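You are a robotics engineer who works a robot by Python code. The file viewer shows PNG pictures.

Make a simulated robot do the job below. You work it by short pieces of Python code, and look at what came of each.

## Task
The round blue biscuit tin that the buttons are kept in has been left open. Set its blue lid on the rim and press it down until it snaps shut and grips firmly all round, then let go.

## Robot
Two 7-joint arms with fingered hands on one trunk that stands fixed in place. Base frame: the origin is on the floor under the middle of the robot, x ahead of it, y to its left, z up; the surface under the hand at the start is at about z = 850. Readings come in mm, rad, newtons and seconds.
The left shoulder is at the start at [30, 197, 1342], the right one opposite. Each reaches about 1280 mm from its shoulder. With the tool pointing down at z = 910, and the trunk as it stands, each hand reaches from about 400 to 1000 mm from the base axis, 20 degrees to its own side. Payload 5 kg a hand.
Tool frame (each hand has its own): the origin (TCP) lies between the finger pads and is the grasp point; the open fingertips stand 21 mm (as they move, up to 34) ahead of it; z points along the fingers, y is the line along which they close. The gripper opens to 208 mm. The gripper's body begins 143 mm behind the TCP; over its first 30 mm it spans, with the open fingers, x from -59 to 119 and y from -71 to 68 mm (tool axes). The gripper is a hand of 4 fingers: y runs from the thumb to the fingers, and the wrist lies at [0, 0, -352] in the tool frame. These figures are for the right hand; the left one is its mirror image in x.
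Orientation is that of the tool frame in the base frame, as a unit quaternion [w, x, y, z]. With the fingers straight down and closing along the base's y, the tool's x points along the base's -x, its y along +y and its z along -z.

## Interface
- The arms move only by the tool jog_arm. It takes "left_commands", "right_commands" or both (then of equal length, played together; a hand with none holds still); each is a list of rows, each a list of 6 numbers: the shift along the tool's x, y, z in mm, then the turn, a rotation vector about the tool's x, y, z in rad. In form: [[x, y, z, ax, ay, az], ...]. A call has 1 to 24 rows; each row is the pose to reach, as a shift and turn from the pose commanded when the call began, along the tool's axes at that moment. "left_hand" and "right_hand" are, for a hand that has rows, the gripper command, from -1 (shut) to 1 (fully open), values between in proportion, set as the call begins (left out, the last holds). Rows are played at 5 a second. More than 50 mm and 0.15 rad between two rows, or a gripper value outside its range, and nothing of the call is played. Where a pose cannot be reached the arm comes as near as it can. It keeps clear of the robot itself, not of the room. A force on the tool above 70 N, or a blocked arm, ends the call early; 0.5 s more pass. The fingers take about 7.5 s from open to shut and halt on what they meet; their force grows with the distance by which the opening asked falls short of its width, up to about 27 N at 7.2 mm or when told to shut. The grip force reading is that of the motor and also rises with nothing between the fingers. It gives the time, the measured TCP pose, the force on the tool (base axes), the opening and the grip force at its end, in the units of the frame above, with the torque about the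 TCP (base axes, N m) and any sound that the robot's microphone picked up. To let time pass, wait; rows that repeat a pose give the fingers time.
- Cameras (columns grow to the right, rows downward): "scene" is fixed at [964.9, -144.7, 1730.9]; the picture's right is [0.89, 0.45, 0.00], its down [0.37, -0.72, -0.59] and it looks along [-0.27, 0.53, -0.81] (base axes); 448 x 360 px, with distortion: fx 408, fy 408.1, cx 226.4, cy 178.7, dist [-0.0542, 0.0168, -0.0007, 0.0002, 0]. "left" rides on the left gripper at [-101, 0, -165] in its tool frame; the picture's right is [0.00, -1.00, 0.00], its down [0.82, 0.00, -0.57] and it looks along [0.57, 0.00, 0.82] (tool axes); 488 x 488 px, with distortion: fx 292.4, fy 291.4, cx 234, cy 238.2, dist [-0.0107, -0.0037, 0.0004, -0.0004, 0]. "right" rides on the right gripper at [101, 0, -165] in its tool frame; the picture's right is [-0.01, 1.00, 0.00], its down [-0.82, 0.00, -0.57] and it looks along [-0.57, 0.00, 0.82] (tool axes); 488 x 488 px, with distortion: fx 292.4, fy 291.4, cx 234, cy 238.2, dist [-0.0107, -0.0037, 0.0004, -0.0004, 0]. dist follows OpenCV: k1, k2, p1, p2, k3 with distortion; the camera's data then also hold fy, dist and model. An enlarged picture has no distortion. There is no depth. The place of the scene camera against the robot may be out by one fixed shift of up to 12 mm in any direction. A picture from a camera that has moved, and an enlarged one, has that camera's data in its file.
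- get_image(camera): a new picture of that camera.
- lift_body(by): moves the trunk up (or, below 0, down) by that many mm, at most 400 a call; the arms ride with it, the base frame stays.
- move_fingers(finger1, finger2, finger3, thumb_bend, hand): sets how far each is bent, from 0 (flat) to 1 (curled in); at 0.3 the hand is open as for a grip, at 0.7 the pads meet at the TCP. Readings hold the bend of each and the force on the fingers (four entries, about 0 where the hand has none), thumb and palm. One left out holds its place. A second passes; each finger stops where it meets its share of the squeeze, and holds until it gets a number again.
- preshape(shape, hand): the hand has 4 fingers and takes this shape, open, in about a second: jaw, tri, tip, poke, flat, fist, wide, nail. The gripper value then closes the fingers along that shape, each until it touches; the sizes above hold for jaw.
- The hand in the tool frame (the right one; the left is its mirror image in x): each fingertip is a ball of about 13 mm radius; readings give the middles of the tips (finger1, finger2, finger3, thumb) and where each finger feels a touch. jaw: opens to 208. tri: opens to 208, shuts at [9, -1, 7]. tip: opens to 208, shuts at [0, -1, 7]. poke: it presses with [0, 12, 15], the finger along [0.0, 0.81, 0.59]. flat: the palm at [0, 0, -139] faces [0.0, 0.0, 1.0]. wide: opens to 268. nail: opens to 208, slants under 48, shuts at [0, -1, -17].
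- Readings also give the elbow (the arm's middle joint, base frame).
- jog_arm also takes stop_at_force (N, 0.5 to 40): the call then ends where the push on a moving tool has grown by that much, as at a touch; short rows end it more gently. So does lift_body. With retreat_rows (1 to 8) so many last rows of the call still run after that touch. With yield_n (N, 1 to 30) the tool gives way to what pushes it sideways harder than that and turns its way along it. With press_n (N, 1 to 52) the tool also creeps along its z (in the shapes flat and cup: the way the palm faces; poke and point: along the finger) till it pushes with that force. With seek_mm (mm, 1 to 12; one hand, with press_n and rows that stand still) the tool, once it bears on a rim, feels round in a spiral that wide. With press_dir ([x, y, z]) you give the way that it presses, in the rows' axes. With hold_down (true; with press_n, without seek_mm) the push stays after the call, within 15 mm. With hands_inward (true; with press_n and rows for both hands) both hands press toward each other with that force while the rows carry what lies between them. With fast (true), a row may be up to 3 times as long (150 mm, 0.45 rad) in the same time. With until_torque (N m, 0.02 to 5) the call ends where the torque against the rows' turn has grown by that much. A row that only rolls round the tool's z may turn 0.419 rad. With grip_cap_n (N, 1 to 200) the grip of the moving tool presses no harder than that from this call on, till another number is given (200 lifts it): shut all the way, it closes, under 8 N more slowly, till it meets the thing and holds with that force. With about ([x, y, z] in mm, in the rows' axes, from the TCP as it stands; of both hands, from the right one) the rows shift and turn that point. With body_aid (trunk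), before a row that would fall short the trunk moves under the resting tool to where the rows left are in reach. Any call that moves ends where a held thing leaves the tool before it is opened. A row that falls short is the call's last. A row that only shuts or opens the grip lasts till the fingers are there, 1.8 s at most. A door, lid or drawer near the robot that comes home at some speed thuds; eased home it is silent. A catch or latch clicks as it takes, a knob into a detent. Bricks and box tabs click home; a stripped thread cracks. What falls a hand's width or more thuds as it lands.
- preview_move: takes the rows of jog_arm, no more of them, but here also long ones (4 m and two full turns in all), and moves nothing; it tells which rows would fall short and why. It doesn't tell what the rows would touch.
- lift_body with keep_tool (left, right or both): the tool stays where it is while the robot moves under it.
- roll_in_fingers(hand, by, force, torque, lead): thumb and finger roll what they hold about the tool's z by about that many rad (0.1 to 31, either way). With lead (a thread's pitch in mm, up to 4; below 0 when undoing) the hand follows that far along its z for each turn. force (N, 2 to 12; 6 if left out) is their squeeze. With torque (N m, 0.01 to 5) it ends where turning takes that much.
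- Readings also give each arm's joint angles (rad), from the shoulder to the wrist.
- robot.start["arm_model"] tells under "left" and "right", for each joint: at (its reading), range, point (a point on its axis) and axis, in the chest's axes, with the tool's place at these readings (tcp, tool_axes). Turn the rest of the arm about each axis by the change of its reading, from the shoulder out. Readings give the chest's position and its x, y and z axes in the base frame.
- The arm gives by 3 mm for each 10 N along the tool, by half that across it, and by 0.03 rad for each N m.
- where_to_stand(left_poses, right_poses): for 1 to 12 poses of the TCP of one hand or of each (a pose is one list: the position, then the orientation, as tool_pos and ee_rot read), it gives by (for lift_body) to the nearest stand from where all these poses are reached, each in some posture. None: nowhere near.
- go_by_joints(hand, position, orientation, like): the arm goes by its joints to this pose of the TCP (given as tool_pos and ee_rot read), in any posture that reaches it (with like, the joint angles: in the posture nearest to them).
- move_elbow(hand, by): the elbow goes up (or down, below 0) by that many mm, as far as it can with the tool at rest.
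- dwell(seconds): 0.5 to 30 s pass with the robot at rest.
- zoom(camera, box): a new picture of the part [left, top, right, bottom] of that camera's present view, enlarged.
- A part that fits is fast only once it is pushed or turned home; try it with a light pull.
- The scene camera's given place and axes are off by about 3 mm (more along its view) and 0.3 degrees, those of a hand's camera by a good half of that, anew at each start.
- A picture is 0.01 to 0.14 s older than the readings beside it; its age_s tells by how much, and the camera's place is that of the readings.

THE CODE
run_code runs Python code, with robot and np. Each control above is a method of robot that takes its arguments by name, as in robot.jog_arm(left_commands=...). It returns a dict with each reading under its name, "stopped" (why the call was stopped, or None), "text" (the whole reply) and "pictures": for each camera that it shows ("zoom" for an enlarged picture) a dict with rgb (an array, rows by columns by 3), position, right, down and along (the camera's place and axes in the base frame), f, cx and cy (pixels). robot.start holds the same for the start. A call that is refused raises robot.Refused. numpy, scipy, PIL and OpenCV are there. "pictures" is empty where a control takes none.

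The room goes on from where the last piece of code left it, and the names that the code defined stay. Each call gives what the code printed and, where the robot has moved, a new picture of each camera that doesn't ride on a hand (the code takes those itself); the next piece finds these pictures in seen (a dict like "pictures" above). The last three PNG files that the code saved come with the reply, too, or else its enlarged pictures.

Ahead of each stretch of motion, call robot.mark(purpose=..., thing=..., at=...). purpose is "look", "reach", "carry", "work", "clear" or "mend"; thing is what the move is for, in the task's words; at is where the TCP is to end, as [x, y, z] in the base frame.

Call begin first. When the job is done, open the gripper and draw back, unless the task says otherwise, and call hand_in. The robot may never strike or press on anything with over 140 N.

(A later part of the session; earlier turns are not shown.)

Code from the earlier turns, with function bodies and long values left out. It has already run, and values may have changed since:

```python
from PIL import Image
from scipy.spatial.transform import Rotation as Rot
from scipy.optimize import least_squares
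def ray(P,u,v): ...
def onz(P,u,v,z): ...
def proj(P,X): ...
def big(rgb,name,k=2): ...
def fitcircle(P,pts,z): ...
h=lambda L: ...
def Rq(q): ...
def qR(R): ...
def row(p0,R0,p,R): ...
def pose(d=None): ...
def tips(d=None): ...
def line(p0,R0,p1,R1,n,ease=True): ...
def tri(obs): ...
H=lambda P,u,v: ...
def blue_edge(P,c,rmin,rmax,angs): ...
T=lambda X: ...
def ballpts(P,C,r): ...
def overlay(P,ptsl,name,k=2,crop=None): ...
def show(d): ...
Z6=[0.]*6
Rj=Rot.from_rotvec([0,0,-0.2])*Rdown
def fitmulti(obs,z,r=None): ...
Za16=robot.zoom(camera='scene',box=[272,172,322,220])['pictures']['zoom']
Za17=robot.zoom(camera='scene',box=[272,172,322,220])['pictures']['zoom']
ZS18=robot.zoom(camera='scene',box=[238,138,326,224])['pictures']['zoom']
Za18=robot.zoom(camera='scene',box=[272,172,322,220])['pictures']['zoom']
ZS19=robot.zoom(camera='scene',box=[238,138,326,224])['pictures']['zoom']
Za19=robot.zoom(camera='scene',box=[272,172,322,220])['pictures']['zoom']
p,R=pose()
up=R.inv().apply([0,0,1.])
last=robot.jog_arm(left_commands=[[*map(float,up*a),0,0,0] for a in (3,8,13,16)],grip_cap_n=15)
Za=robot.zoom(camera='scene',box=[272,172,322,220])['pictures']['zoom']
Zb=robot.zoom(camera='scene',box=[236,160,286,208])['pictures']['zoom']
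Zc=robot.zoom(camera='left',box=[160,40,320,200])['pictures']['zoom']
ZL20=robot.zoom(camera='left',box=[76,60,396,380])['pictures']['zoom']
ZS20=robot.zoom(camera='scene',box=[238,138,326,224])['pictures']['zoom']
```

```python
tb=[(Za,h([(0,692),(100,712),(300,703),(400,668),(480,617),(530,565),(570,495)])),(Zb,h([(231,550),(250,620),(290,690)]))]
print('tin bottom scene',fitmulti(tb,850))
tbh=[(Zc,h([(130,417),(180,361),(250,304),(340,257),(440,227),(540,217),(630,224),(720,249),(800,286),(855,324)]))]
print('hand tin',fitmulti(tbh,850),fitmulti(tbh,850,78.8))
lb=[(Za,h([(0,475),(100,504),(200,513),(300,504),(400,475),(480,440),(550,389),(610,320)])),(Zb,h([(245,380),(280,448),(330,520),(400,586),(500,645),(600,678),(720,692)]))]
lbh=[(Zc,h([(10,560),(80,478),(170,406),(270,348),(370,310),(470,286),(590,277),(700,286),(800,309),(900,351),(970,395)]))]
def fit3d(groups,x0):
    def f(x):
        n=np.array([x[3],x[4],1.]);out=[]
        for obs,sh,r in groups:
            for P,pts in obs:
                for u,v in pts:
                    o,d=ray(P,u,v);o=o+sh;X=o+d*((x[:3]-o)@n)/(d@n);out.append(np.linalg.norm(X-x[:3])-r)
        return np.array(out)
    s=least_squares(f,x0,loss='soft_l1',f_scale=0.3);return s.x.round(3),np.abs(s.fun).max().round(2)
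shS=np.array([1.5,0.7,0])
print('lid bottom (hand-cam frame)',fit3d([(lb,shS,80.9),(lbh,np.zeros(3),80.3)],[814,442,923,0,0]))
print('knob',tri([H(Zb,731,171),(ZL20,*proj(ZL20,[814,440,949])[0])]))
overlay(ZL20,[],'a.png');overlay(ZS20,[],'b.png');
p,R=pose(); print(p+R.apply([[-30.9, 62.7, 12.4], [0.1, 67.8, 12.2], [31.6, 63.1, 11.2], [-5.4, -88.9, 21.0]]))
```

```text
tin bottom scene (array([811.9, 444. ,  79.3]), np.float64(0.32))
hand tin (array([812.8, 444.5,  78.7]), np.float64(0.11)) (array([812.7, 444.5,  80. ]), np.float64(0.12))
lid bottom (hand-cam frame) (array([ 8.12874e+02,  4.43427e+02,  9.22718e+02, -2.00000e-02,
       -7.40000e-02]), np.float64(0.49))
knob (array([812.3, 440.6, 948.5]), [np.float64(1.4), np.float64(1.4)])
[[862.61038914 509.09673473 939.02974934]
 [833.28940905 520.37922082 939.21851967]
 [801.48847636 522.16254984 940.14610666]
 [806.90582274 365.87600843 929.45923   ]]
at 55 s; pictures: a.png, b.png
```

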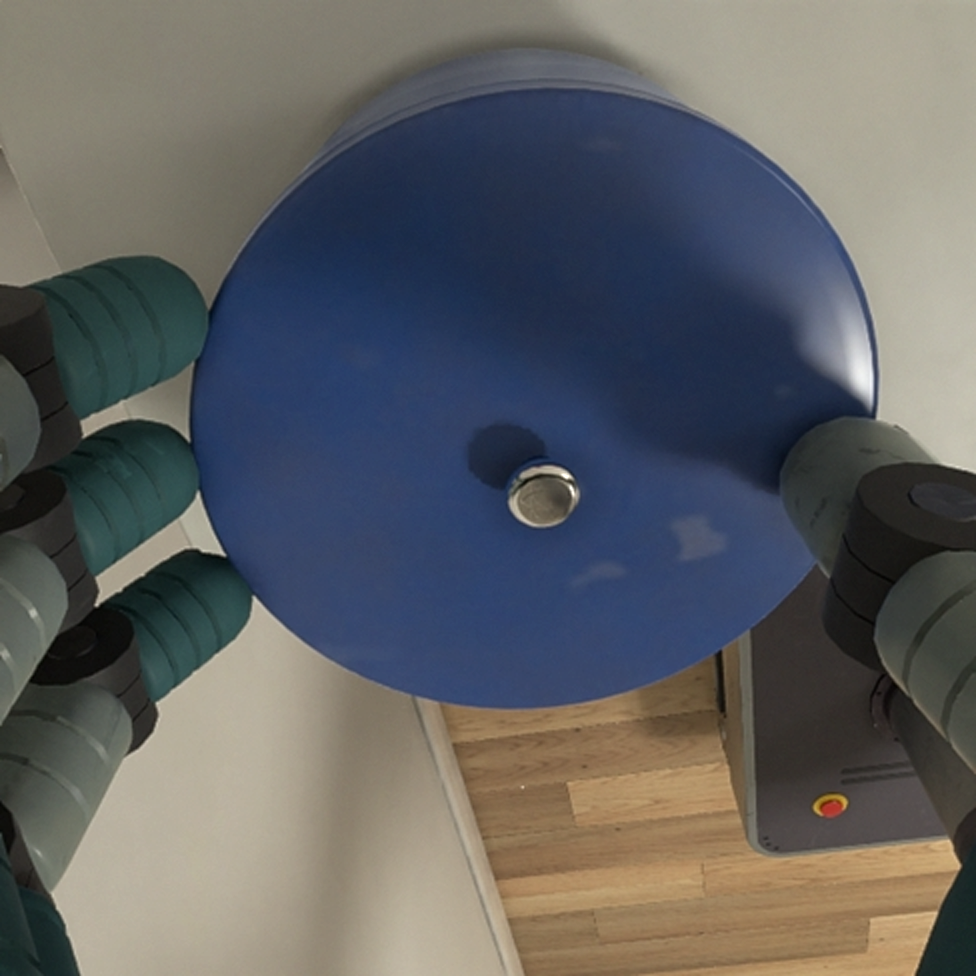

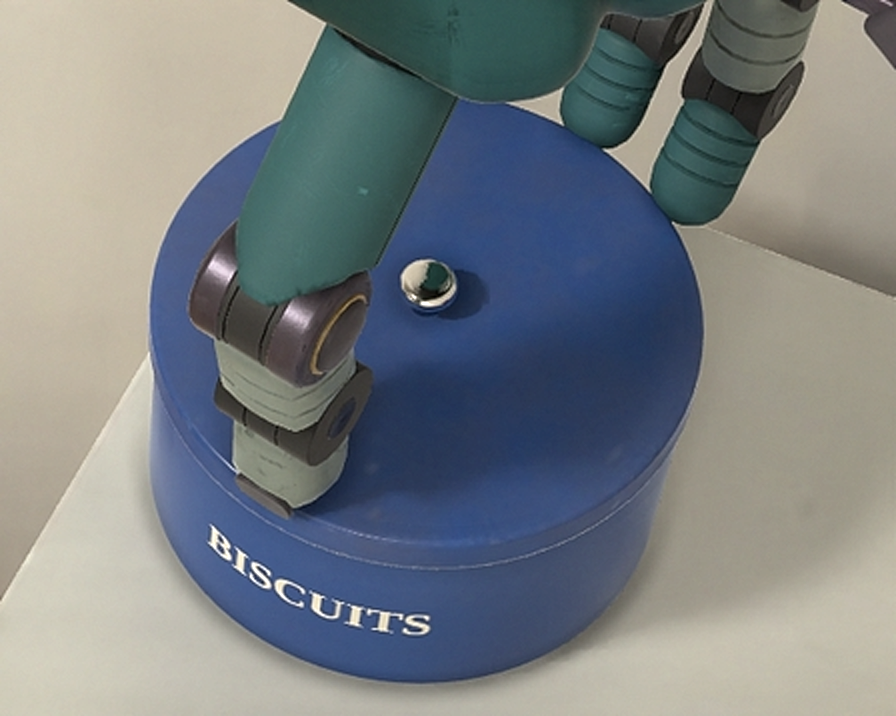

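```python
p,R=pose()
Cb=np.array([812.9,443.4,922.7]); cb=R.inv().apply(Cb-p)
R1=R*Rot.from_rotvec([0.07,0,0])
p1=np.array([813.0,444.6,927.5])-R1.apply(cb)
print(cb,p1)
robot.mark(purpose='mend',thing='blue lid',at=[float(round(v)) for v in p1-[0,0,20]])
last=robot.jog_arm(left_commands=line(p,R,p1,R1,4))
show(last)
Za=robot.zoom(camera='scene',box=[270,174,320,222])['pictures']['zoom']; overlay(Za,[],'a.png')
Zb=robot.zoom(camera='scene',box=[236,164,286,212])['pictures']['zoom']; overlay(Zb,[],'b.png')
Zc=robot.zoom(camera='left',box=[175,40,335,200])['pictures']['zoom']; overlay(Zc,[],'c.png');
ZL21=robot.zoom(camera='left',box=[76,60,396,380])['pictures']['zoom']
ZS21=robot.zoom(camera='scene',box=[238,138,326,224])['pictures']['zoom']
```

```text
[  4.46919672 -11.81539954  28.22149206] [820.0969313  457.00962902 954.91650368]
t: 56.3
left_tool_pos: [817.6, 458.8, 953.0]
left_ee_rot: [-0.003, 0.102, 0.994, -0.034]
left_ft_force: [-0.4, 0.6, -0.8]
left_ft_torque: [0.0, -0.05, -0.01]
left_opening: 124.3
left_gripper_force: 15.3
left_shape: jaw
left_bend: [0.48, 0.45, 0.47, 0.45]
left_finger forces: [4.0, 3.6, 4.6, 0.1, 17.4, 0.0]
left_fingertips: [[-36.8, 69.7, 8.7], [-0.7, 78.0, 9.0], [37.4, 72.4, 9.2], [0.0, -82.3, 6.2]]
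left_touch: [[-31.2, 61.3, 12.3], [0.6, 67.9, 12.3], [32.2, 62.9, 12.4], [-4.8, -89.3, 21.4]]
left_joint angles: [0.178, 1.002, -0.333, 1.065, 0.01, 1.009, 1.016]
stopped: None
at 56 s; pictures: scene, a.png, b.png, c.png
```

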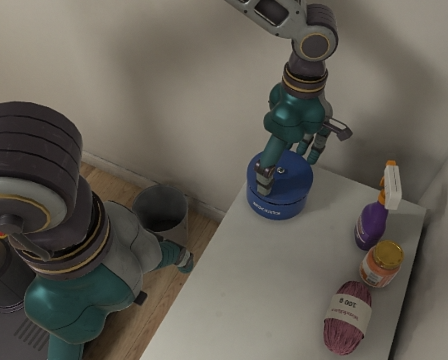

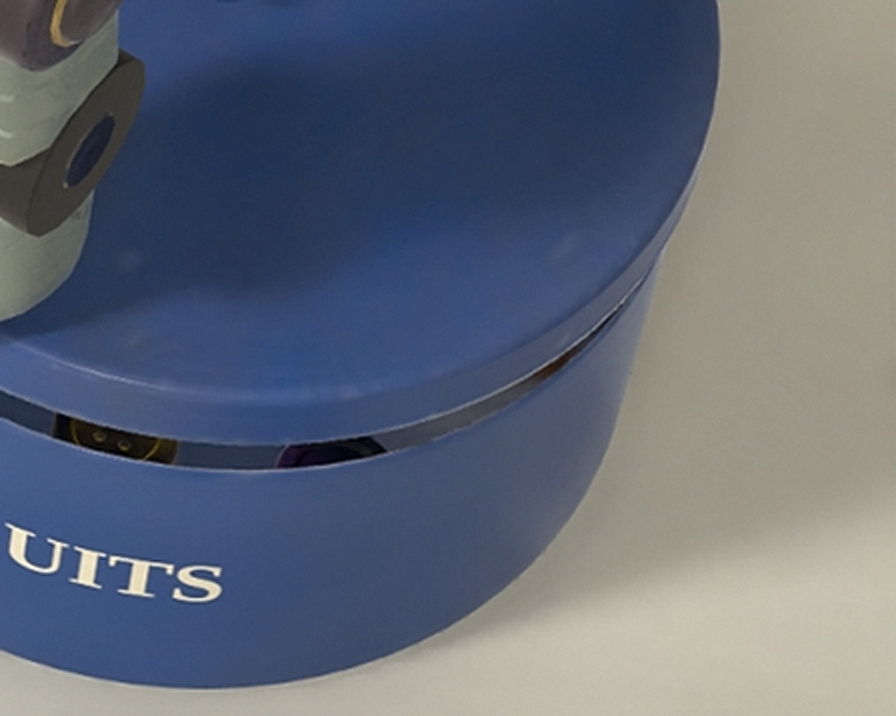

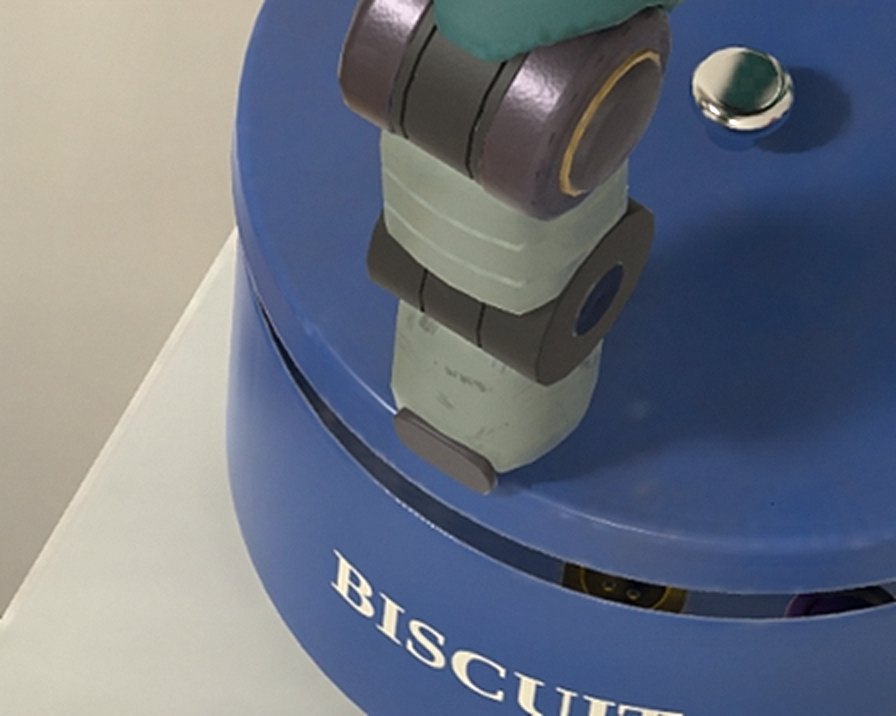

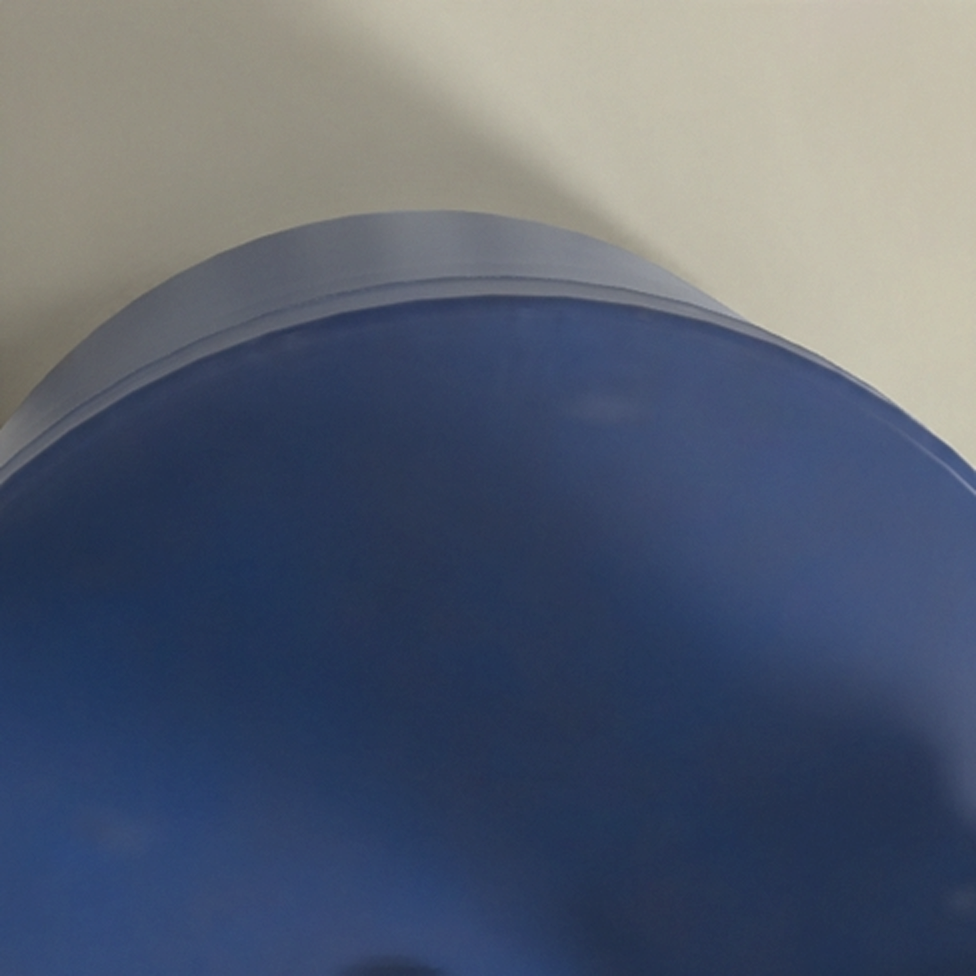

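```python
lb=[(Za,h([(0,390),(60,415),(150,436),(250,444),(350,437),(450,409),(540,367),(610,312),(660,255)])),(Zb,h([(243,260),(280,340),(330,408),(400,471),(500,534),(600,571),(700,591)]))]
tb=[(Za,h([(0,653),(100,680),(200,688),(300,680),(400,651),(480,605),(550,543),(600,465)])),(Zb,h([(232,485),(255,565),(300,640),(360,708)]))]
tbh=[(Zc,h([(20,403),(90,336),(160,285),(250,242),(340,217),(430,210),(520,219),(600,240),(680,277),(730,309)]))]
lbh=[(Zc,h([(10,459),(110,386),(200,340),(300,304),(400,283),(500,276),(600,284),(700,305),(800,347),(880,396)]))]
print('tin',fitmulti(tb,850),fitmulti(tbh,850),fitmulti(tbh,850,78.8))
print('lid bottom (hand-cam frame)',fit3d([(lb,shS,80.9),(lbh,np.zeros(3),80.3)],[814,442,923,0,0]))
for z in (926,927,928): print(z,fitmulti(lb,z),fitmulti(lbh,z,80.3))
print('knob scene',[onz(*H(Zb,745,81),z).round(1) for z in (952,953.6,955)])
p,R=pose(); print(p+R.apply([[-31.1, 62, 12.35], [0.3, 67.85, 12.25], [31.9, 63, 11.8], [-5.1, -89.1, 21.2]]))
```

```text
tin (array([812.1, 443.3,  78.6]), np.float64(0.6)) (array([810. , 443.8,  79.9]), np.float64(0.18)) (array([811.2, 443.6,  80. ]), np.float64(0.27))
lid bottom (hand-cam frame) (array([ 8.11215e+02,  4.44841e+02,  9.28602e+02,  5.00000e-02,
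       -8.00000e-03]), np.float64(1.6))
926 (array([811. , 445.7,  81.3]), np.float64(0.47)) (array([811.2, 444.9,  80. ]), np.float64(0.14))
927 (array([811.2, 445. ,  81.2]), np.float64(0.47)) (array([811.3, 445. ,  80. ]), np.float64(0.15))
928 (array([811.4, 444.2,  81.1]), np.float64(0.47)) (array([811.4, 445.1,  80. ]), np.float64(0.19))
knob scene [array([811.5, 445.8, 952. ]), array([811.8, 444.6, 953.6]), array([812. , 443.5, 955. ])]
[[860.45710446 512.2232912  936.47870904]
 [830.89810425 524.32077696 936.14879202]
 [798.97941077 526.02980877 936.89793588]
 [804.26385992 369.30466184 937.93375243]]
at 56 s; pictures: none, as the robot has not moved
```

```python
p,R=pose()
robot.mark(purpose='carry',thing='blue lid',at=[818,458,933])
d=R.inv().apply([0.3,-1.4,0]);dn=R.inv().apply([0,0,-1.])
rows=[[*map(float,d+dn*a),-0.004,0,0] for a in (4,8,11,13,15,17,19,21,23,25)]
last=robot.jog_arm(left_commands=rows,stop_at_force=4)
show(last)
ZS22=robot.zoom(camera='scene',box=[238,138,326,224])['pictures']['zoom']; overlay(ZS22,[],'b.png');
Za22=robot.zoom(camera='scene',box=[270,174,320,222])['pictures']['zoom']
Zb22=robot.zoom(camera='scene',box=[236,164,286,212])['pictures']['zoom']
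Image.fromarray(np.vstack([overlay(Z,[],None,2,(0,190,400,358)) for Z in (Za16,Za22)])).save('a.png')
```

```text
t: 58.7
left_tool_pos: [820.6, 458.7, 935.7]
left_ee_rot: [-0.002, 0.102, 0.994, -0.028]
left_ft_force: [0.6, 0.3, 1.4]
left_ft_torque: [0.04, -0.01, 0.03]
left_opening: 124.2
left_gripper_force: 14.8
left_shape: jaw
left_bend: [0.48, 0.45, 0.47, 0.45]
left_finger forces: [4.3, 3.8, 4.7, 0.0, 16.8, 0.0]
left_fingertips: [[-36.8, 69.7, 8.7], [-0.7, 78.0, 9.0], [36.4, 71.2, 8.5], [-0.2, -83.3, 6.1]]
left_touch: [[-31.3, 59.9, 12.4], [0.0, 68.1, 10.5], [32.0, 61.4, 12.6], [-5.1, -89.2, 20.8]]
left_joint angles: [0.178, 1.025, -0.337, 1.066, 0.007, 0.979, 1.021]
stopped in row 10 (left hand): the force on the tool changed by as much as was asked; the commanded pose now lies on the row's line, as far along as the tool got
stopped: stopped in row 10 (left hand): the force on the tool changed by as much as was asked; the commanded pose now lies on the row's line, as far along as the tool got
at 59 s; pictures: scene, b.png, a.png
```

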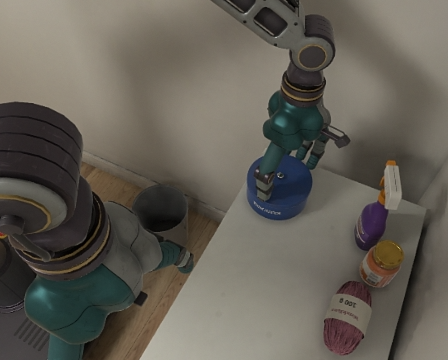

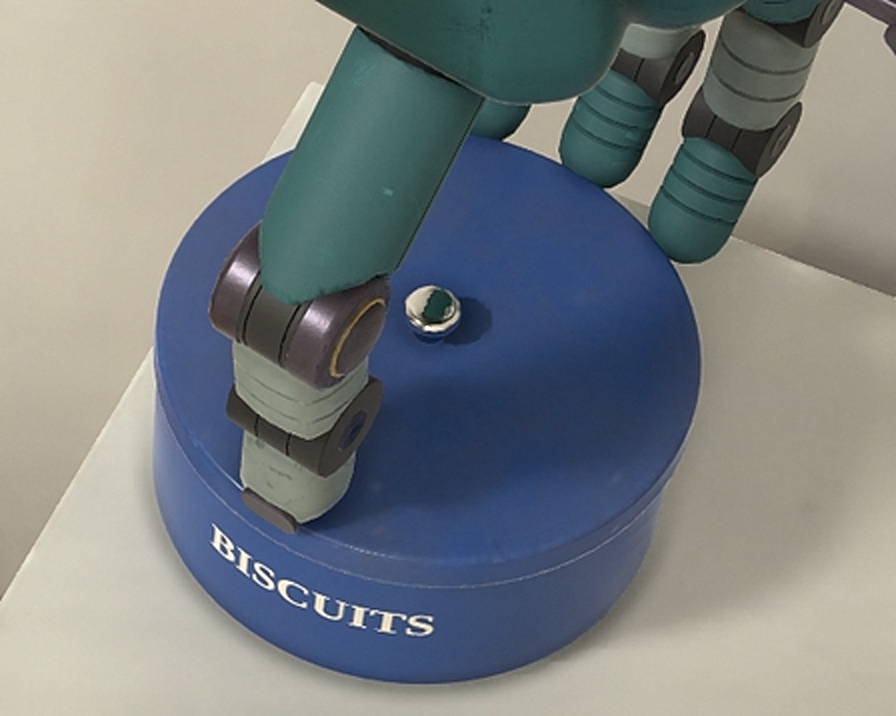

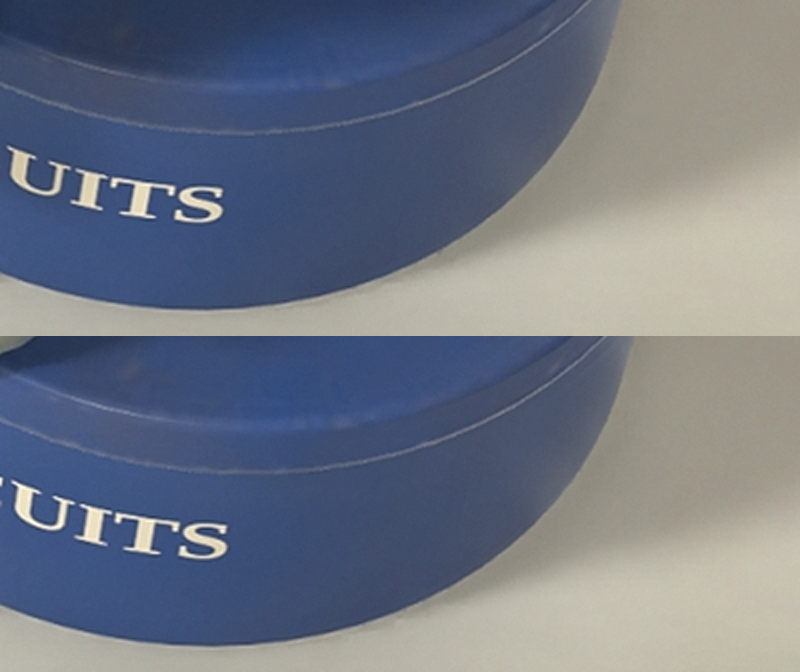

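```python
p,R=pose()
tc=np.array([815.0,445.0])
Rp=Rj*Rot.from_rotvec([-0.014,0,0])
robot.mark(purpose='work',thing='blue lid',at=[815,446,942])
pt=np.array([tc[0],tc[1]+1,951])
last=robot.jog_arm(left_commands=[Z6,Z6]+line(p,R,pt,Rp,4),left_hand=0.41,grip_cap_n=200)
show(last)
assert last['stopped'] is None and last['left_tool_pos'][2]>948 and max(last['left_finger forces'])<1
p,R=pose()
last=robot.jog_arm(left_commands=line(p,R,pt-[0,0,2.5],Rp,7),left_hand=-0.06)
show(last);print(tips())
ZS23=robot.zoom(camera='scene',box=[238,138,326,224])['pictures']['zoom']; overlay(ZS23,[],'b.png');
ZL23=robot.zoom(camera='left',box=[76,60,396,380])['pictures']['zoom']; overlay(ZL23,[],'a.png');
Za23=robot.zoom(camera='scene',box=[270,174,320,222])['pictures']['zoom']
Zb23=robot.zoom(camera='scene',box=[236,164,286,212])['pictures']['zoom']
```

```text
t: 61.4
left_tool_pos: [813.4, 445.2, 949.8]
left_ee_rot: [0.0, 0.098, 0.995, 0.004]
left_ft_force: [0.2, -0.5, 1.0]
left_ft_torque: [-0.01, 0.0, -0.01]
left_opening: 147.9
left_gripper_force: 0.1
left_shape: jaw
left_bend: [0.42, 0.41, 0.42, 0.42]
left_finger forces: [0.1, 0.0, 0.0, 0.0, 0.0, 0.1]
left_fingertips: [[-36.8, 85.8, 9.6], [-0.1, 86.7, 8.5], [37.1, 86.4, 9.2], [0.2, -88.0, 5.7]]
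left_joint angles: [0.098, 0.976, -0.386, 1.176, -0.031, 0.908, 1.089]
heard: snap
stopped: None
t: 64.3
left_tool_pos: [813.8, 444.1, 948.8]
left_ee_rot: [-0.001, 0.098, 0.995, 0.003]
left_ft_force: [0.7, 0.6, -0.2]
left_ft_torque: [0.01, 0.01, -0.02]
left_opening: 97.7
left_gripper_force: 0.1
left_shape: jaw
left_bend: [0.51, 0.51, 0.51, 0.51]
left_finger forces: [0.0, 0.0, 0.0, 0.0, 0.0, 0.0]
left_fingertips: [[-37.0, 60.4, 8.1], [0.3, 60.4, 8.1], [36.7, 60.6, 8.6], [-0.5, -63.5, 6.2]]
left_joint angles: [0.099, 0.983, -0.384, 1.166, -0.03, 0.913, 1.087]
stopped: None
[[861.86143738 496.17016913 940.95361716]
 [825.27822914 503.4468182  941.04981128]
 [789.61604369 510.74712881 940.64484959]
 [801.8930727  381.76199268 942.23205317]]
at 64 s; pictures: scene, b.png, a.png
```

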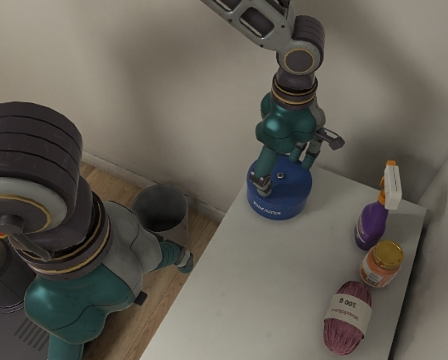

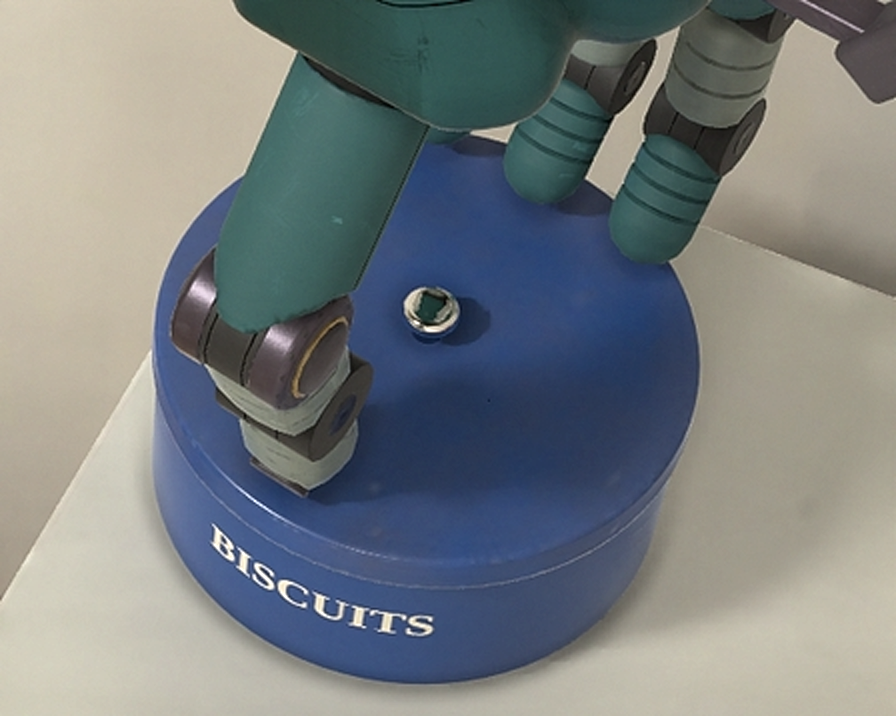

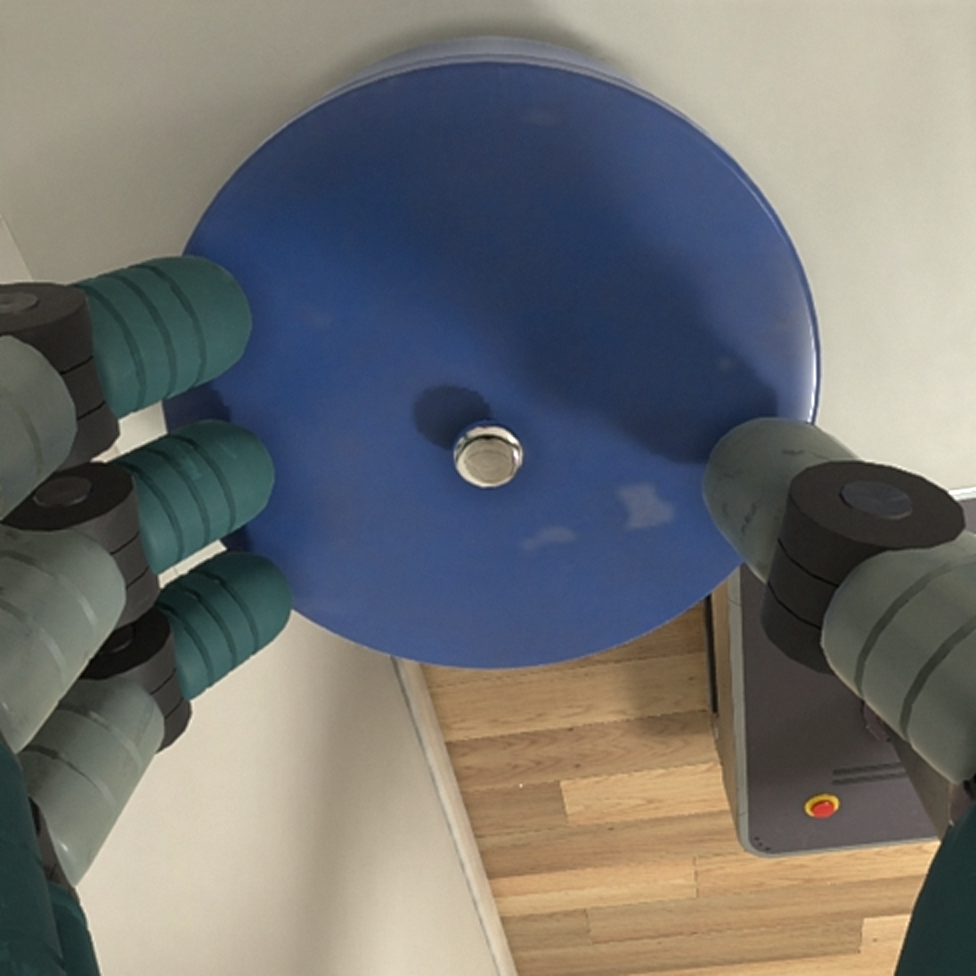

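```python
e=blue_edge(ZL23,(245,182),135,180,list(range(-50,8,4))+list(range(40,128,4))+list(range(-156,-136,4)))
print(fitcircle(ZL23,e,917), onz(*H(ZL23,488,460),932))
p,R=pose()
robot.mark(purpose='work',thing='blue lid',at=[815,445,942])
d=R.inv().apply([0.8,1.0,0]);dn=R.inv().apply([0,0,-1.])
last=robot.jog_arm(left_commands=[[*map(float,d+dn*a),0,0,0] for a in (2.5,5,7.5,10)],stop_at_force=6)
show(last)
last=robot.jog_arm(left_commands=[Z6]*12,press_n=50)
show(last)
ZS24=robot.zoom(camera='scene',box=[238,138,326,224])['pictures']['zoom']; overlay(ZS24,[],'b.png');
Za24=robot.zoom(camera='scene',box=[270,174,320,222])['pictures']['zoom']
Zb24=robot.zoom(camera='scene',box=[236,164,286,212])['pictures']['zoom']
Image.fromarray(np.hstack([overlay(Z,[],None,3,(20,190,130,358)) for Z in (Za16,Za17,Za23,Za24)])).save('a.png')
```

```text
(array([813.2, 444.1,  80.7]), np.float64(0.39)) [812.93859632 444.22958524 932.        ]
t: 65.9
left_tool_pos: [814.5, 447.4, 943.6]
left_ee_rot: [0.0, 0.098, 0.995, 0.003]
left_ft_force: [-0.3, 0.4, 0.8]
left_ft_torque: [0.04, -0.02, -0.03]
left_opening: 97.7
left_gripper_force: 0.1
left_shape: jaw
left_bend: [0.51, 0.51, 0.51, 0.51]
left_finger forces: [0.0, 0.4, 0.0, 0.1, 0.5, 0.1]
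left_fingertips: [[-37.0, 60.4, 8.1], [-0.2, 61.9, 8.1], [36.7, 60.6, 8.6], [-0.5, -63.5, 6.2]]
left_touch: [-, [-6.5, 62.6, 23.3], -, [4.7, -71.9, 22.9]]
left_joint angles: [0.105, 0.991, -0.384, 1.157, -0.028, 0.911, 1.086]
stopped in row 4 (left hand): the force on the tool changed by as much as was asked; the commanded pose now lies on the row's line, as far along as the tool got
stopped: stopped in row 4 (left hand): the force on the tool changed by as much as was asked; the commanded pose now lies on the row's line, as far along as the tool got
t: 68.5
left_tool_pos: [815.0, 447.4, 943.2]
left_ee_rot: [0.0, 0.098, 0.995, 0.003]
left_ft_force: [-8.5, 1.3, 51.2]
left_mean force: [-7.01, 1.15, 40.69]
left_ft_torque: [-0.43, 0.42, -0.03]
left_opening: 98.0
left_gripper_force: 0.1
left_shape: jaw
left_bend: [0.51, 0.51, 0.51, 0.51]
left_finger forces: [0.3, 20.4, 2.8, 0.1, 27.0, 0.1]
left_fingertips: [[-37.3, 62.4, 7.8], [-0.2, 61.9, 8.1], [36.9, 61.8, 9.5], [-0.5, -63.5, 6.2]]
left_touch: [[-29.0, 62.5, 23.6], [-1.5, 62.9, 23.9], [28.9, 63.4, 23.1], [3.0, -71.4, 22.3]]
left_joint angles: [0.113, 1.007, -0.382, 1.131, -0.024, 0.922, 1.082]
stopped: None
at 69 s; pictures: scene, b.png, a.png
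```

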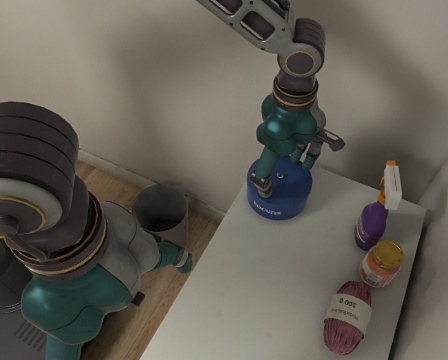

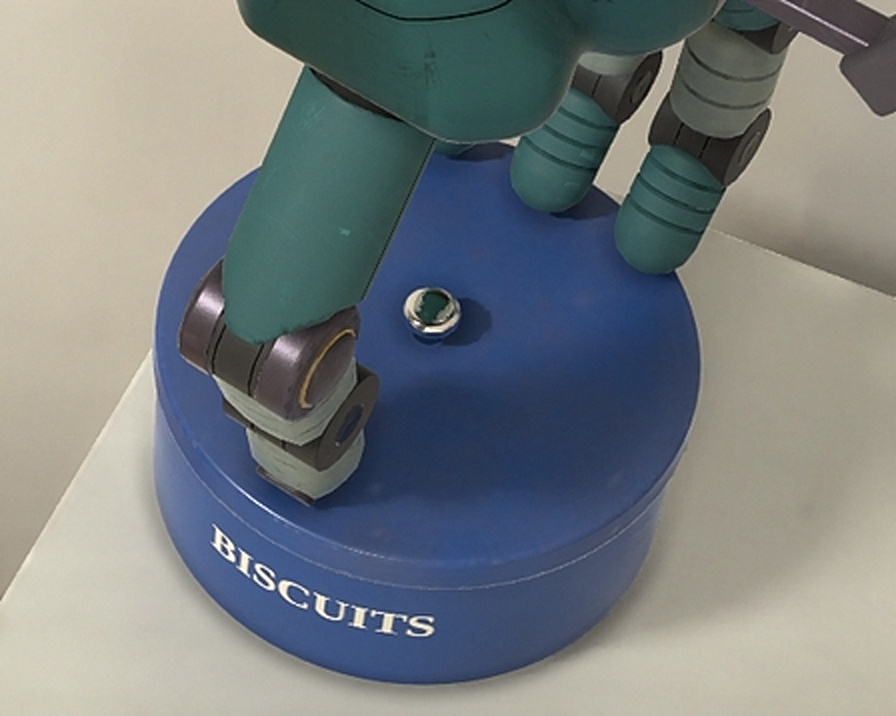

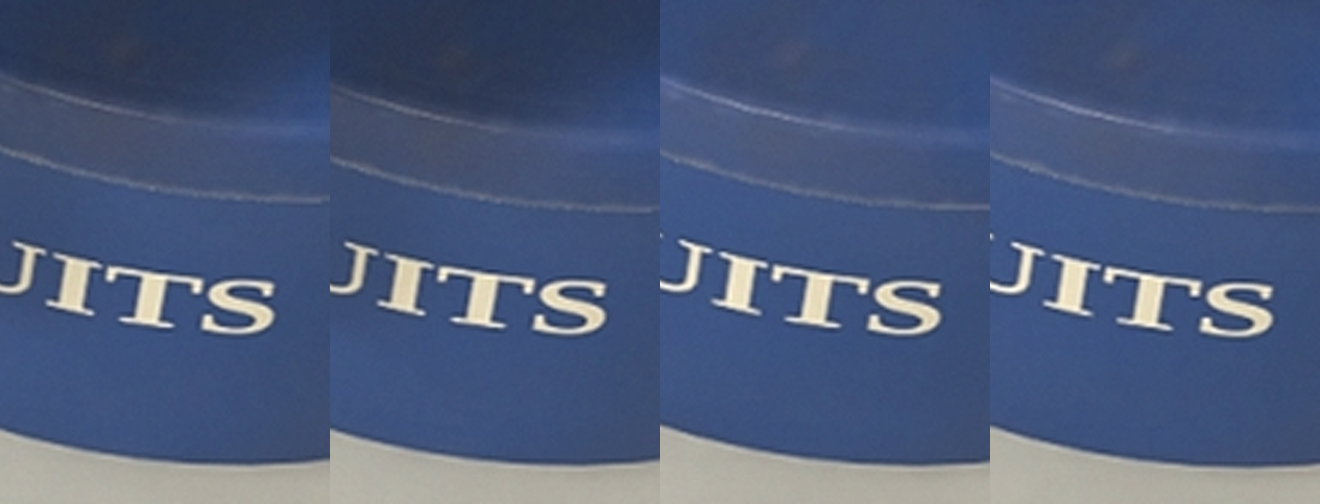

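```python
p,R=pose(); up=R.inv().apply([0,0,1.])
robot.mark(purpose='reach',thing='blue lid',at=[815,445,921])
last=robot.jog_arm(left_commands=[[*map(float,up*a),0,0,0] for a in (6,14,22,29,33)])
show(last)
assert last['stopped'] is None and max(last['left_finger forces'])<1
p,R=pose()
Rk=Rj*Rot.from_rotvec([-0.012,0,0])
last=robot.jog_arm(left_commands=line(p,R,[815,445.5,p[2]],Rk,9),left_hand=0.71)
show(last)
assert last['stopped'] is None and last['left_opening']>172
p,R=pose()
last=robot.jog_arm(left_commands=line(p,R,[815,445,921],Rk,6),stop_at_force=4)
show(last);print(tips())
ZS25=robot.zoom(camera='scene',box=[238,138,326,224])['pictures']['zoom']; overlay(ZS25,[],'b.png');
ZL25=robot.zoom(camera='left',box=[66,60,406,400])['pictures']['zoom']; overlay(ZL25,[],'a.png');
```

```text
t: 70.0
left_tool_pos: [814.5, 446.8, 953.2]
left_ee_rot: [0.0, 0.099, 0.995, 0.008]
left_ft_force: [0.6, 0.2, -0.5]
left_ft_torque: [0.03, 0.01, 0.03]
left_opening: 97.3
left_gripper_force: 0.1
left_shape: jaw
left_bend: [0.51, 0.51, 0.51, 0.51]
left_finger forces: [0.0, 0.1, 0.0, 0.0, 0.0, 0.0]
left_fingertips: [[-36.8, 61.1, 8.8], [0.4, 61.5, 9.1], [36.9, 61.8, 9.5], [-0.5, -63.5, 6.2]]
left_joint angles: [0.091, 0.977, -0.393, 1.169, -0.031, 0.909, 1.091]
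stopped: None
t: 73.3
left_tool_pos: [816.3, 444.6, 953.1]
left_ee_rot: [0.002, 0.101, 0.995, 0.006]
left_ft_force: [-1.0, -0.2, 0.7]
left_ft_torque: [0.03, 0.02, 0.0]
left_opening: 176.5
left_gripper_force: 0.1
left_shape: jaw
left_bend: [0.36, 0.36, 0.36, 0.36]
left_finger forces: [0.0, 0.0, 0.1, 0.0, 0.1, 0.0]
left_fingertips: [[-37.6, 101.2, 8.1], [0.0, 102.3, 7.7], [37.2, 101.1, 7.1], [-0.3, -104.3, 6.0]]
left_joint angles: [0.094, 0.979, -0.389, 1.168, -0.03, 0.911, 1.086]
stopped: None
t: 75.0
left_tool_pos: [814.1, 446.5, 919.6]
left_ee_rot: [0.002, 0.1, 0.995, 0.006]
left_ft_force: [0.6, 0.5, -0.3]
left_ft_torque: [0.01, 0.02, -0.02]
left_opening: 176.5
left_gripper_force: 0.1
left_shape: jaw
left_bend: [0.36, 0.36, 0.36, 0.36]
left_finger forces: [0.1, 0.0, 0.0, 0.1, 0.1, 0.0]
left_fingertips: [[-37.6, 101.2, 8.1], [0.0, 102.3, 7.7], [37.2, 101.1, 7.1], [-0.3, -104.3, 6.0]]
left_joint angles: [0.112, 1.019, -0.384, 1.161, -0.024, 0.876, 1.08]
stopped: None
[[871.12476579 538.27949753 912.853896  ]
 [834.4938052  546.83562008 913.16291591]
 [797.79619095 553.05599296 913.6446516 ]
 [793.67322804 344.30290571 912.31433557]]
at 75 s; pictures: scene, b.png, a.png
```

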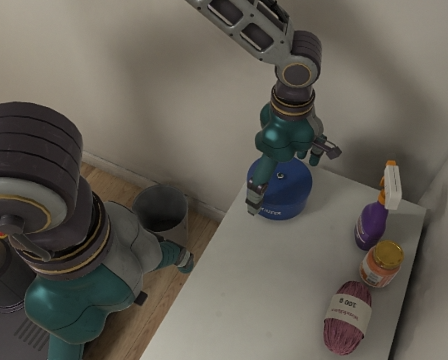

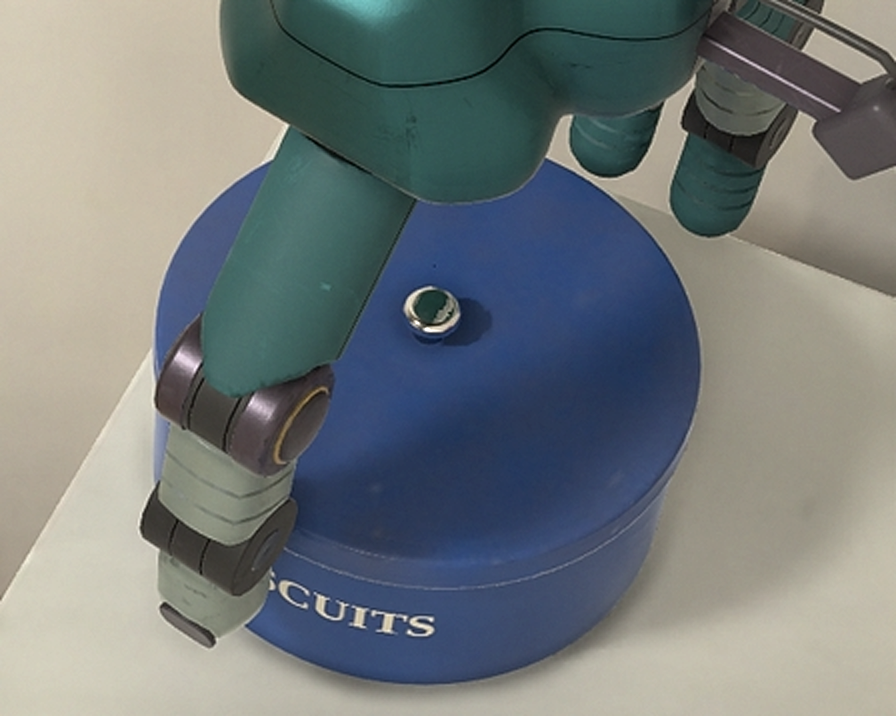

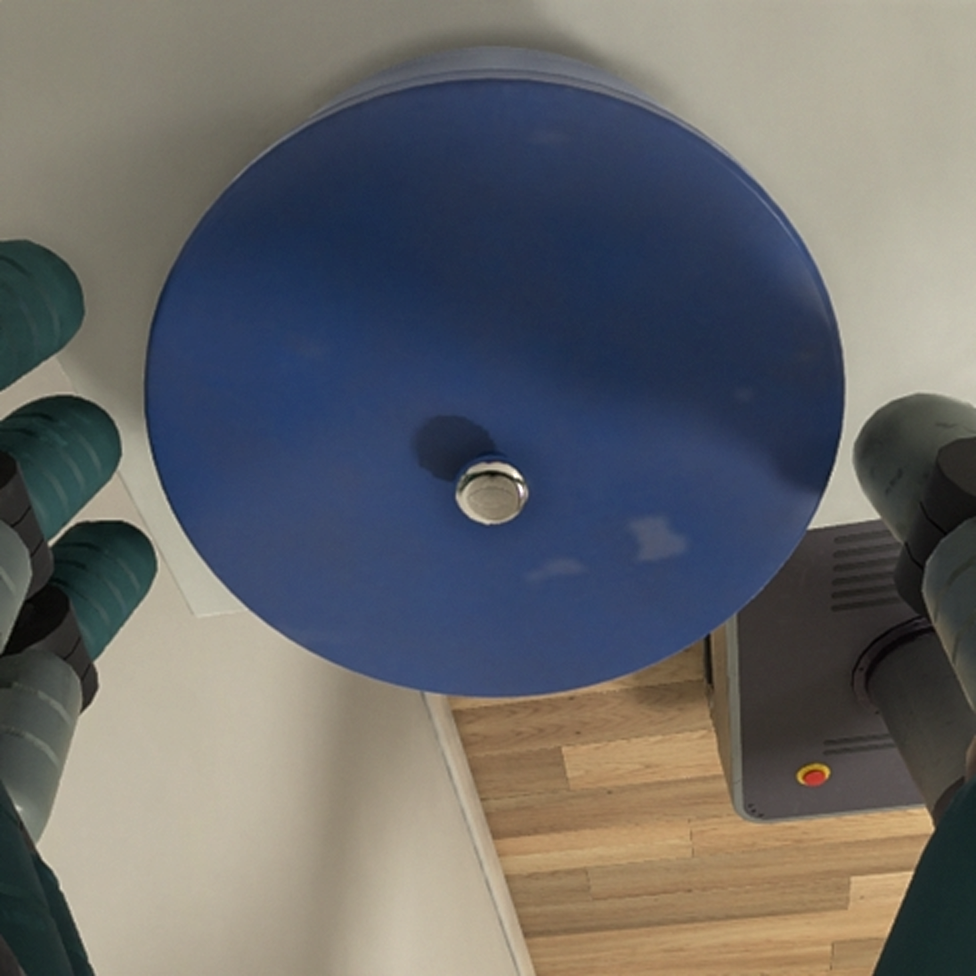

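```python
p,R=pose(); up=R.inv().apply([0,0,1.])
d=R.inv().apply([0.6,-0.5,1.2])
last=robot.jog_arm(left_commands=[[*map(float,d),0,0,0]]*4,left_hand=-1,grip_cap_n=10)
show(last)
Za26=robot.zoom(camera='scene',box=[270,174,320,222])['pictures']['zoom']
assert last['stopped'] is None and last['left_finger forces'][4]>6
robot.mark(purpose='work',thing='blue lid',at=[815,446,926])
last=robot.jog_arm(left_commands=[[*map(float,up*a),0,0,0] for a in (1.5,3,4.5,6,6,6)])
show(last)
Za27=robot.zoom(camera='scene',box=[270,174,320,222])['pictures']['zoom']
ZS27=robot.zoom(camera='scene',box=[238,138,326,224])['pictures']['zoom']; overlay(ZS27,[],'b.png');
Image.fromarray(np.hstack([overlay(Z,[],None,3,(20,190,150,358)) for Z in (Za24,Za26,Za27)])).save('a.png')
```

```text
t: 76.3
left_tool_pos: [815.2, 445.0, 920.5]
left_ee_rot: [0.002, 0.1, 0.995, 0.006]
left_ft_force: [0.4, 0.5, -0.3]
left_mean force: [-0.11, 0.37, 0.03]
left_ft_torque: [-0.06, 0.05, -0.02]
left_opening: 150.0
left_gripper_force: 0.8
left_shape: jaw
left_bend: [0.43, 0.4, 0.43, 0.4]
left_finger forces: [1.0, 0.1, 0.6, 0.0, 0.9, 0.0]
left_fingertips: [[-37.3, 82.9, 7.5], [0.3, 91.3, 9.3], [37.1, 82.3, 8.7], [-0.9, -97.1, 6.4]]
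left_touch: [[-34.1, 70.9, 8.4], -, [30.9, 70.7, 7.3], [-0.3, -83.4, 3.6]]
left_joint angles: [0.11, 1.018, -0.384, 1.162, -0.024, 0.876, 1.082]
stopped: None
Traceback (most recent call last):
  File "code41", line 7, in <module>
    assert last['stopped'] is None and last['left_finger forces'][4]>6
           ^^^^^^^^^^^^^^^^^^^^^^^^^^^^^^^^^^^^^^^^^^^^^^^^^^^^^^^^^^^
AssertionError
at 76 s; pictures: scene, 151_zoom.png
```

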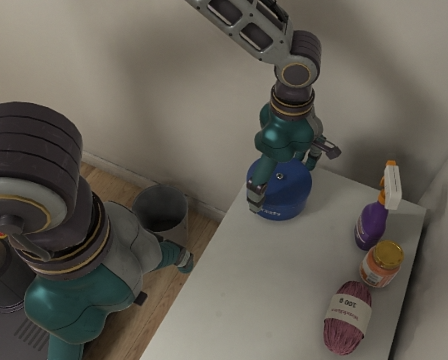

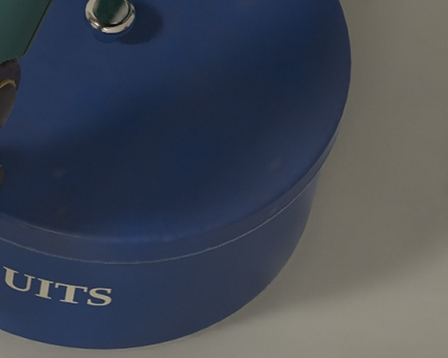

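```python
robot.mark(purpose='work',thing='blue lid',at=[815,446,926])
last=robot.jog_arm(left_commands=[[*map(float,up*a),0,0,0] for a in (0,0,1.5,3,4.5,6,6,6)])
show(last)
Za27=robot.zoom(camera='scene',box=[270,174,320,222])['pictures']['zoom']
ZS27=robot.zoom(camera='scene',box=[238,138,326,224])['pictures']['zoom']; overlay(ZS27,[],'b.png');
Image.fromarray(np.hstack([overlay(Z,[],None,3,(20,190,150,358)) for Z in (Za24,Za26,Za27)])).save('a.png')
```

```text
t: 78.1
left_tool_pos: [815.5, 445.9, 926.7]
left_ee_rot: [0.001, 0.1, 0.995, 0.007]
left_ft_force: [0.2, -0.6, -0.8]
left_mean force: [0.06, 0.26, -0.47]
left_ft_torque: [-0.01, 0.0, -0.01]
left_opening: 145.6
left_gripper_force: 10.0
left_shape: jaw
left_bend: [0.43, 0.4, 0.44, 0.41]
left_finger forces: [5.4, 2.5, 3.8, 0.0, 12.1, 0.0]
left_fingertips: [[-37.3, 82.9, 7.5], [0.0, 90.4, 8.5], [36.4, 80.6, 7.1], [0.0, -93.7, 4.6]]
left_touch: [[-33.7, 71.1, 7.2], [0.1, 78.6, 9.0], [32.2, 71.9, 8.4], [-0.4, -80.8, 3.6]]
left_joint angles: [0.108, 1.012, -0.386, 1.159, -0.024, 0.885, 1.082]
heard: pop
stopped: None
at 78 s; pictures: scene, b.png, a.png
```

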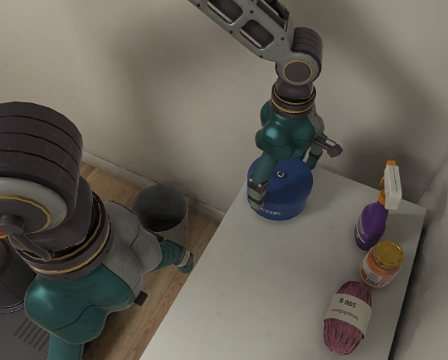

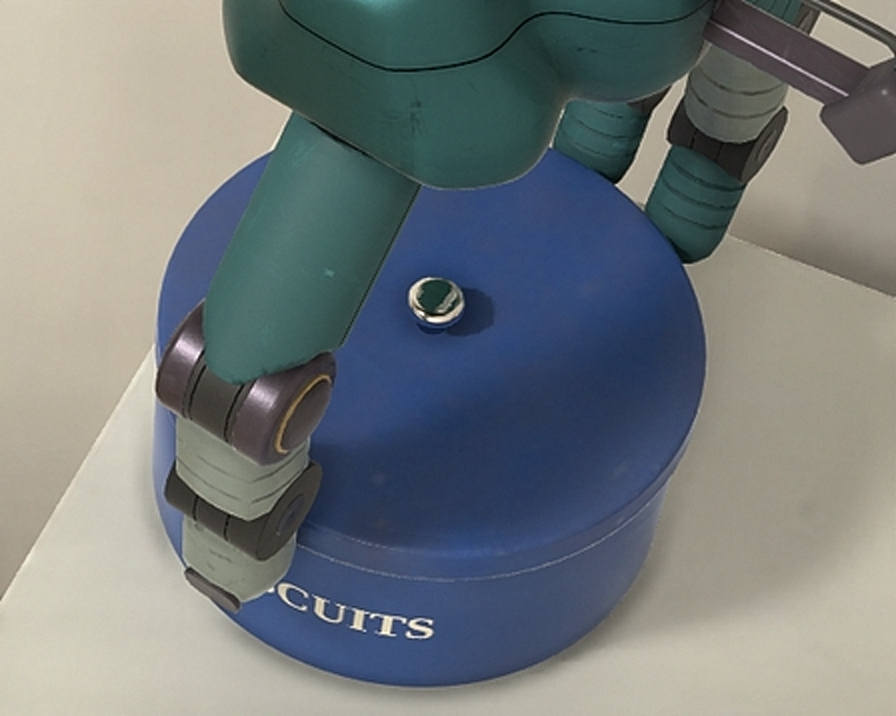

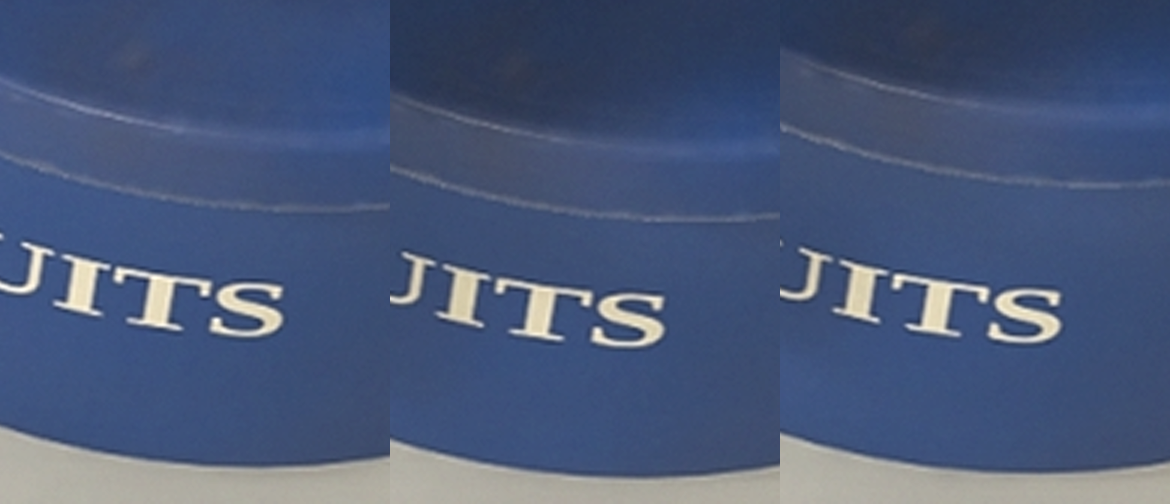

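```python
robot.mark(purpose='mend',thing='blue lid',at=[815,446,948])
p,R=pose(); up=R.inv().apply([0,0,1.])
last=robot.jog_arm(left_commands=[[*map(float,up*a),0,0,0] for a in (3,8,14,19,21,21,21)],grip_cap_n=200)
show(last)
Za=robot.zoom(camera='scene',box=[270,174,320,222])['pictures']['zoom']; overlay(Za,[],'a.png')
Zb=robot.zoom(camera='scene',box=[236,164,286,212])['pictures']['zoom']; overlay(Zb,[],'b.png')
Zc=robot.zoom(camera='left',box=[160,40,320,200])['pictures']['zoom']; overlay(Zc,[],'c.png');
ZL28=robot.zoom(camera='left',box=[66,60,406,400])['pictures']['zoom']
ZS28=robot.zoom(camera='scene',box=[238,138,326,224])['pictures']['zoom']
```

```text
t: 79.9
left_tool_pos: [816.6, 446.1, 947.7]
left_ee_rot: [0.002, 0.1, 0.995, 0.007]
left_ft_force: [0.2, -0.3, -0.2]
left_mean force: [-0.13, 0.08, -0.61]
left_ft_torque: [-0.02, 0.05, -0.02]
left_opening: 144.1
left_gripper_force: 27.6
left_shape: jaw
left_bend: [0.43, 0.41, 0.44, 0.42]
left_finger forces: [10.8, 8.2, 9.7, 0.1, 29.2, 0.0]
left_fingertips: [[-36.3, 81.4, 7.6], [0.0, 88.6, 8.5], [36.4, 80.6, 7.1], [0.4, -93.6, 5.1]]
left_touch: [[-34.0, 72.6, 8.4], [-0.8, 78.6, 9.8], [31.4, 72.7, 8.0], [-0.7, -82.2, 3.1]]
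left_joint angles: [0.096, 0.986, -0.391, 1.166, -0.028, 0.908, 1.084]
stopped: None
at 80 s; pictures: scene, a.png, b.png, c.png
```

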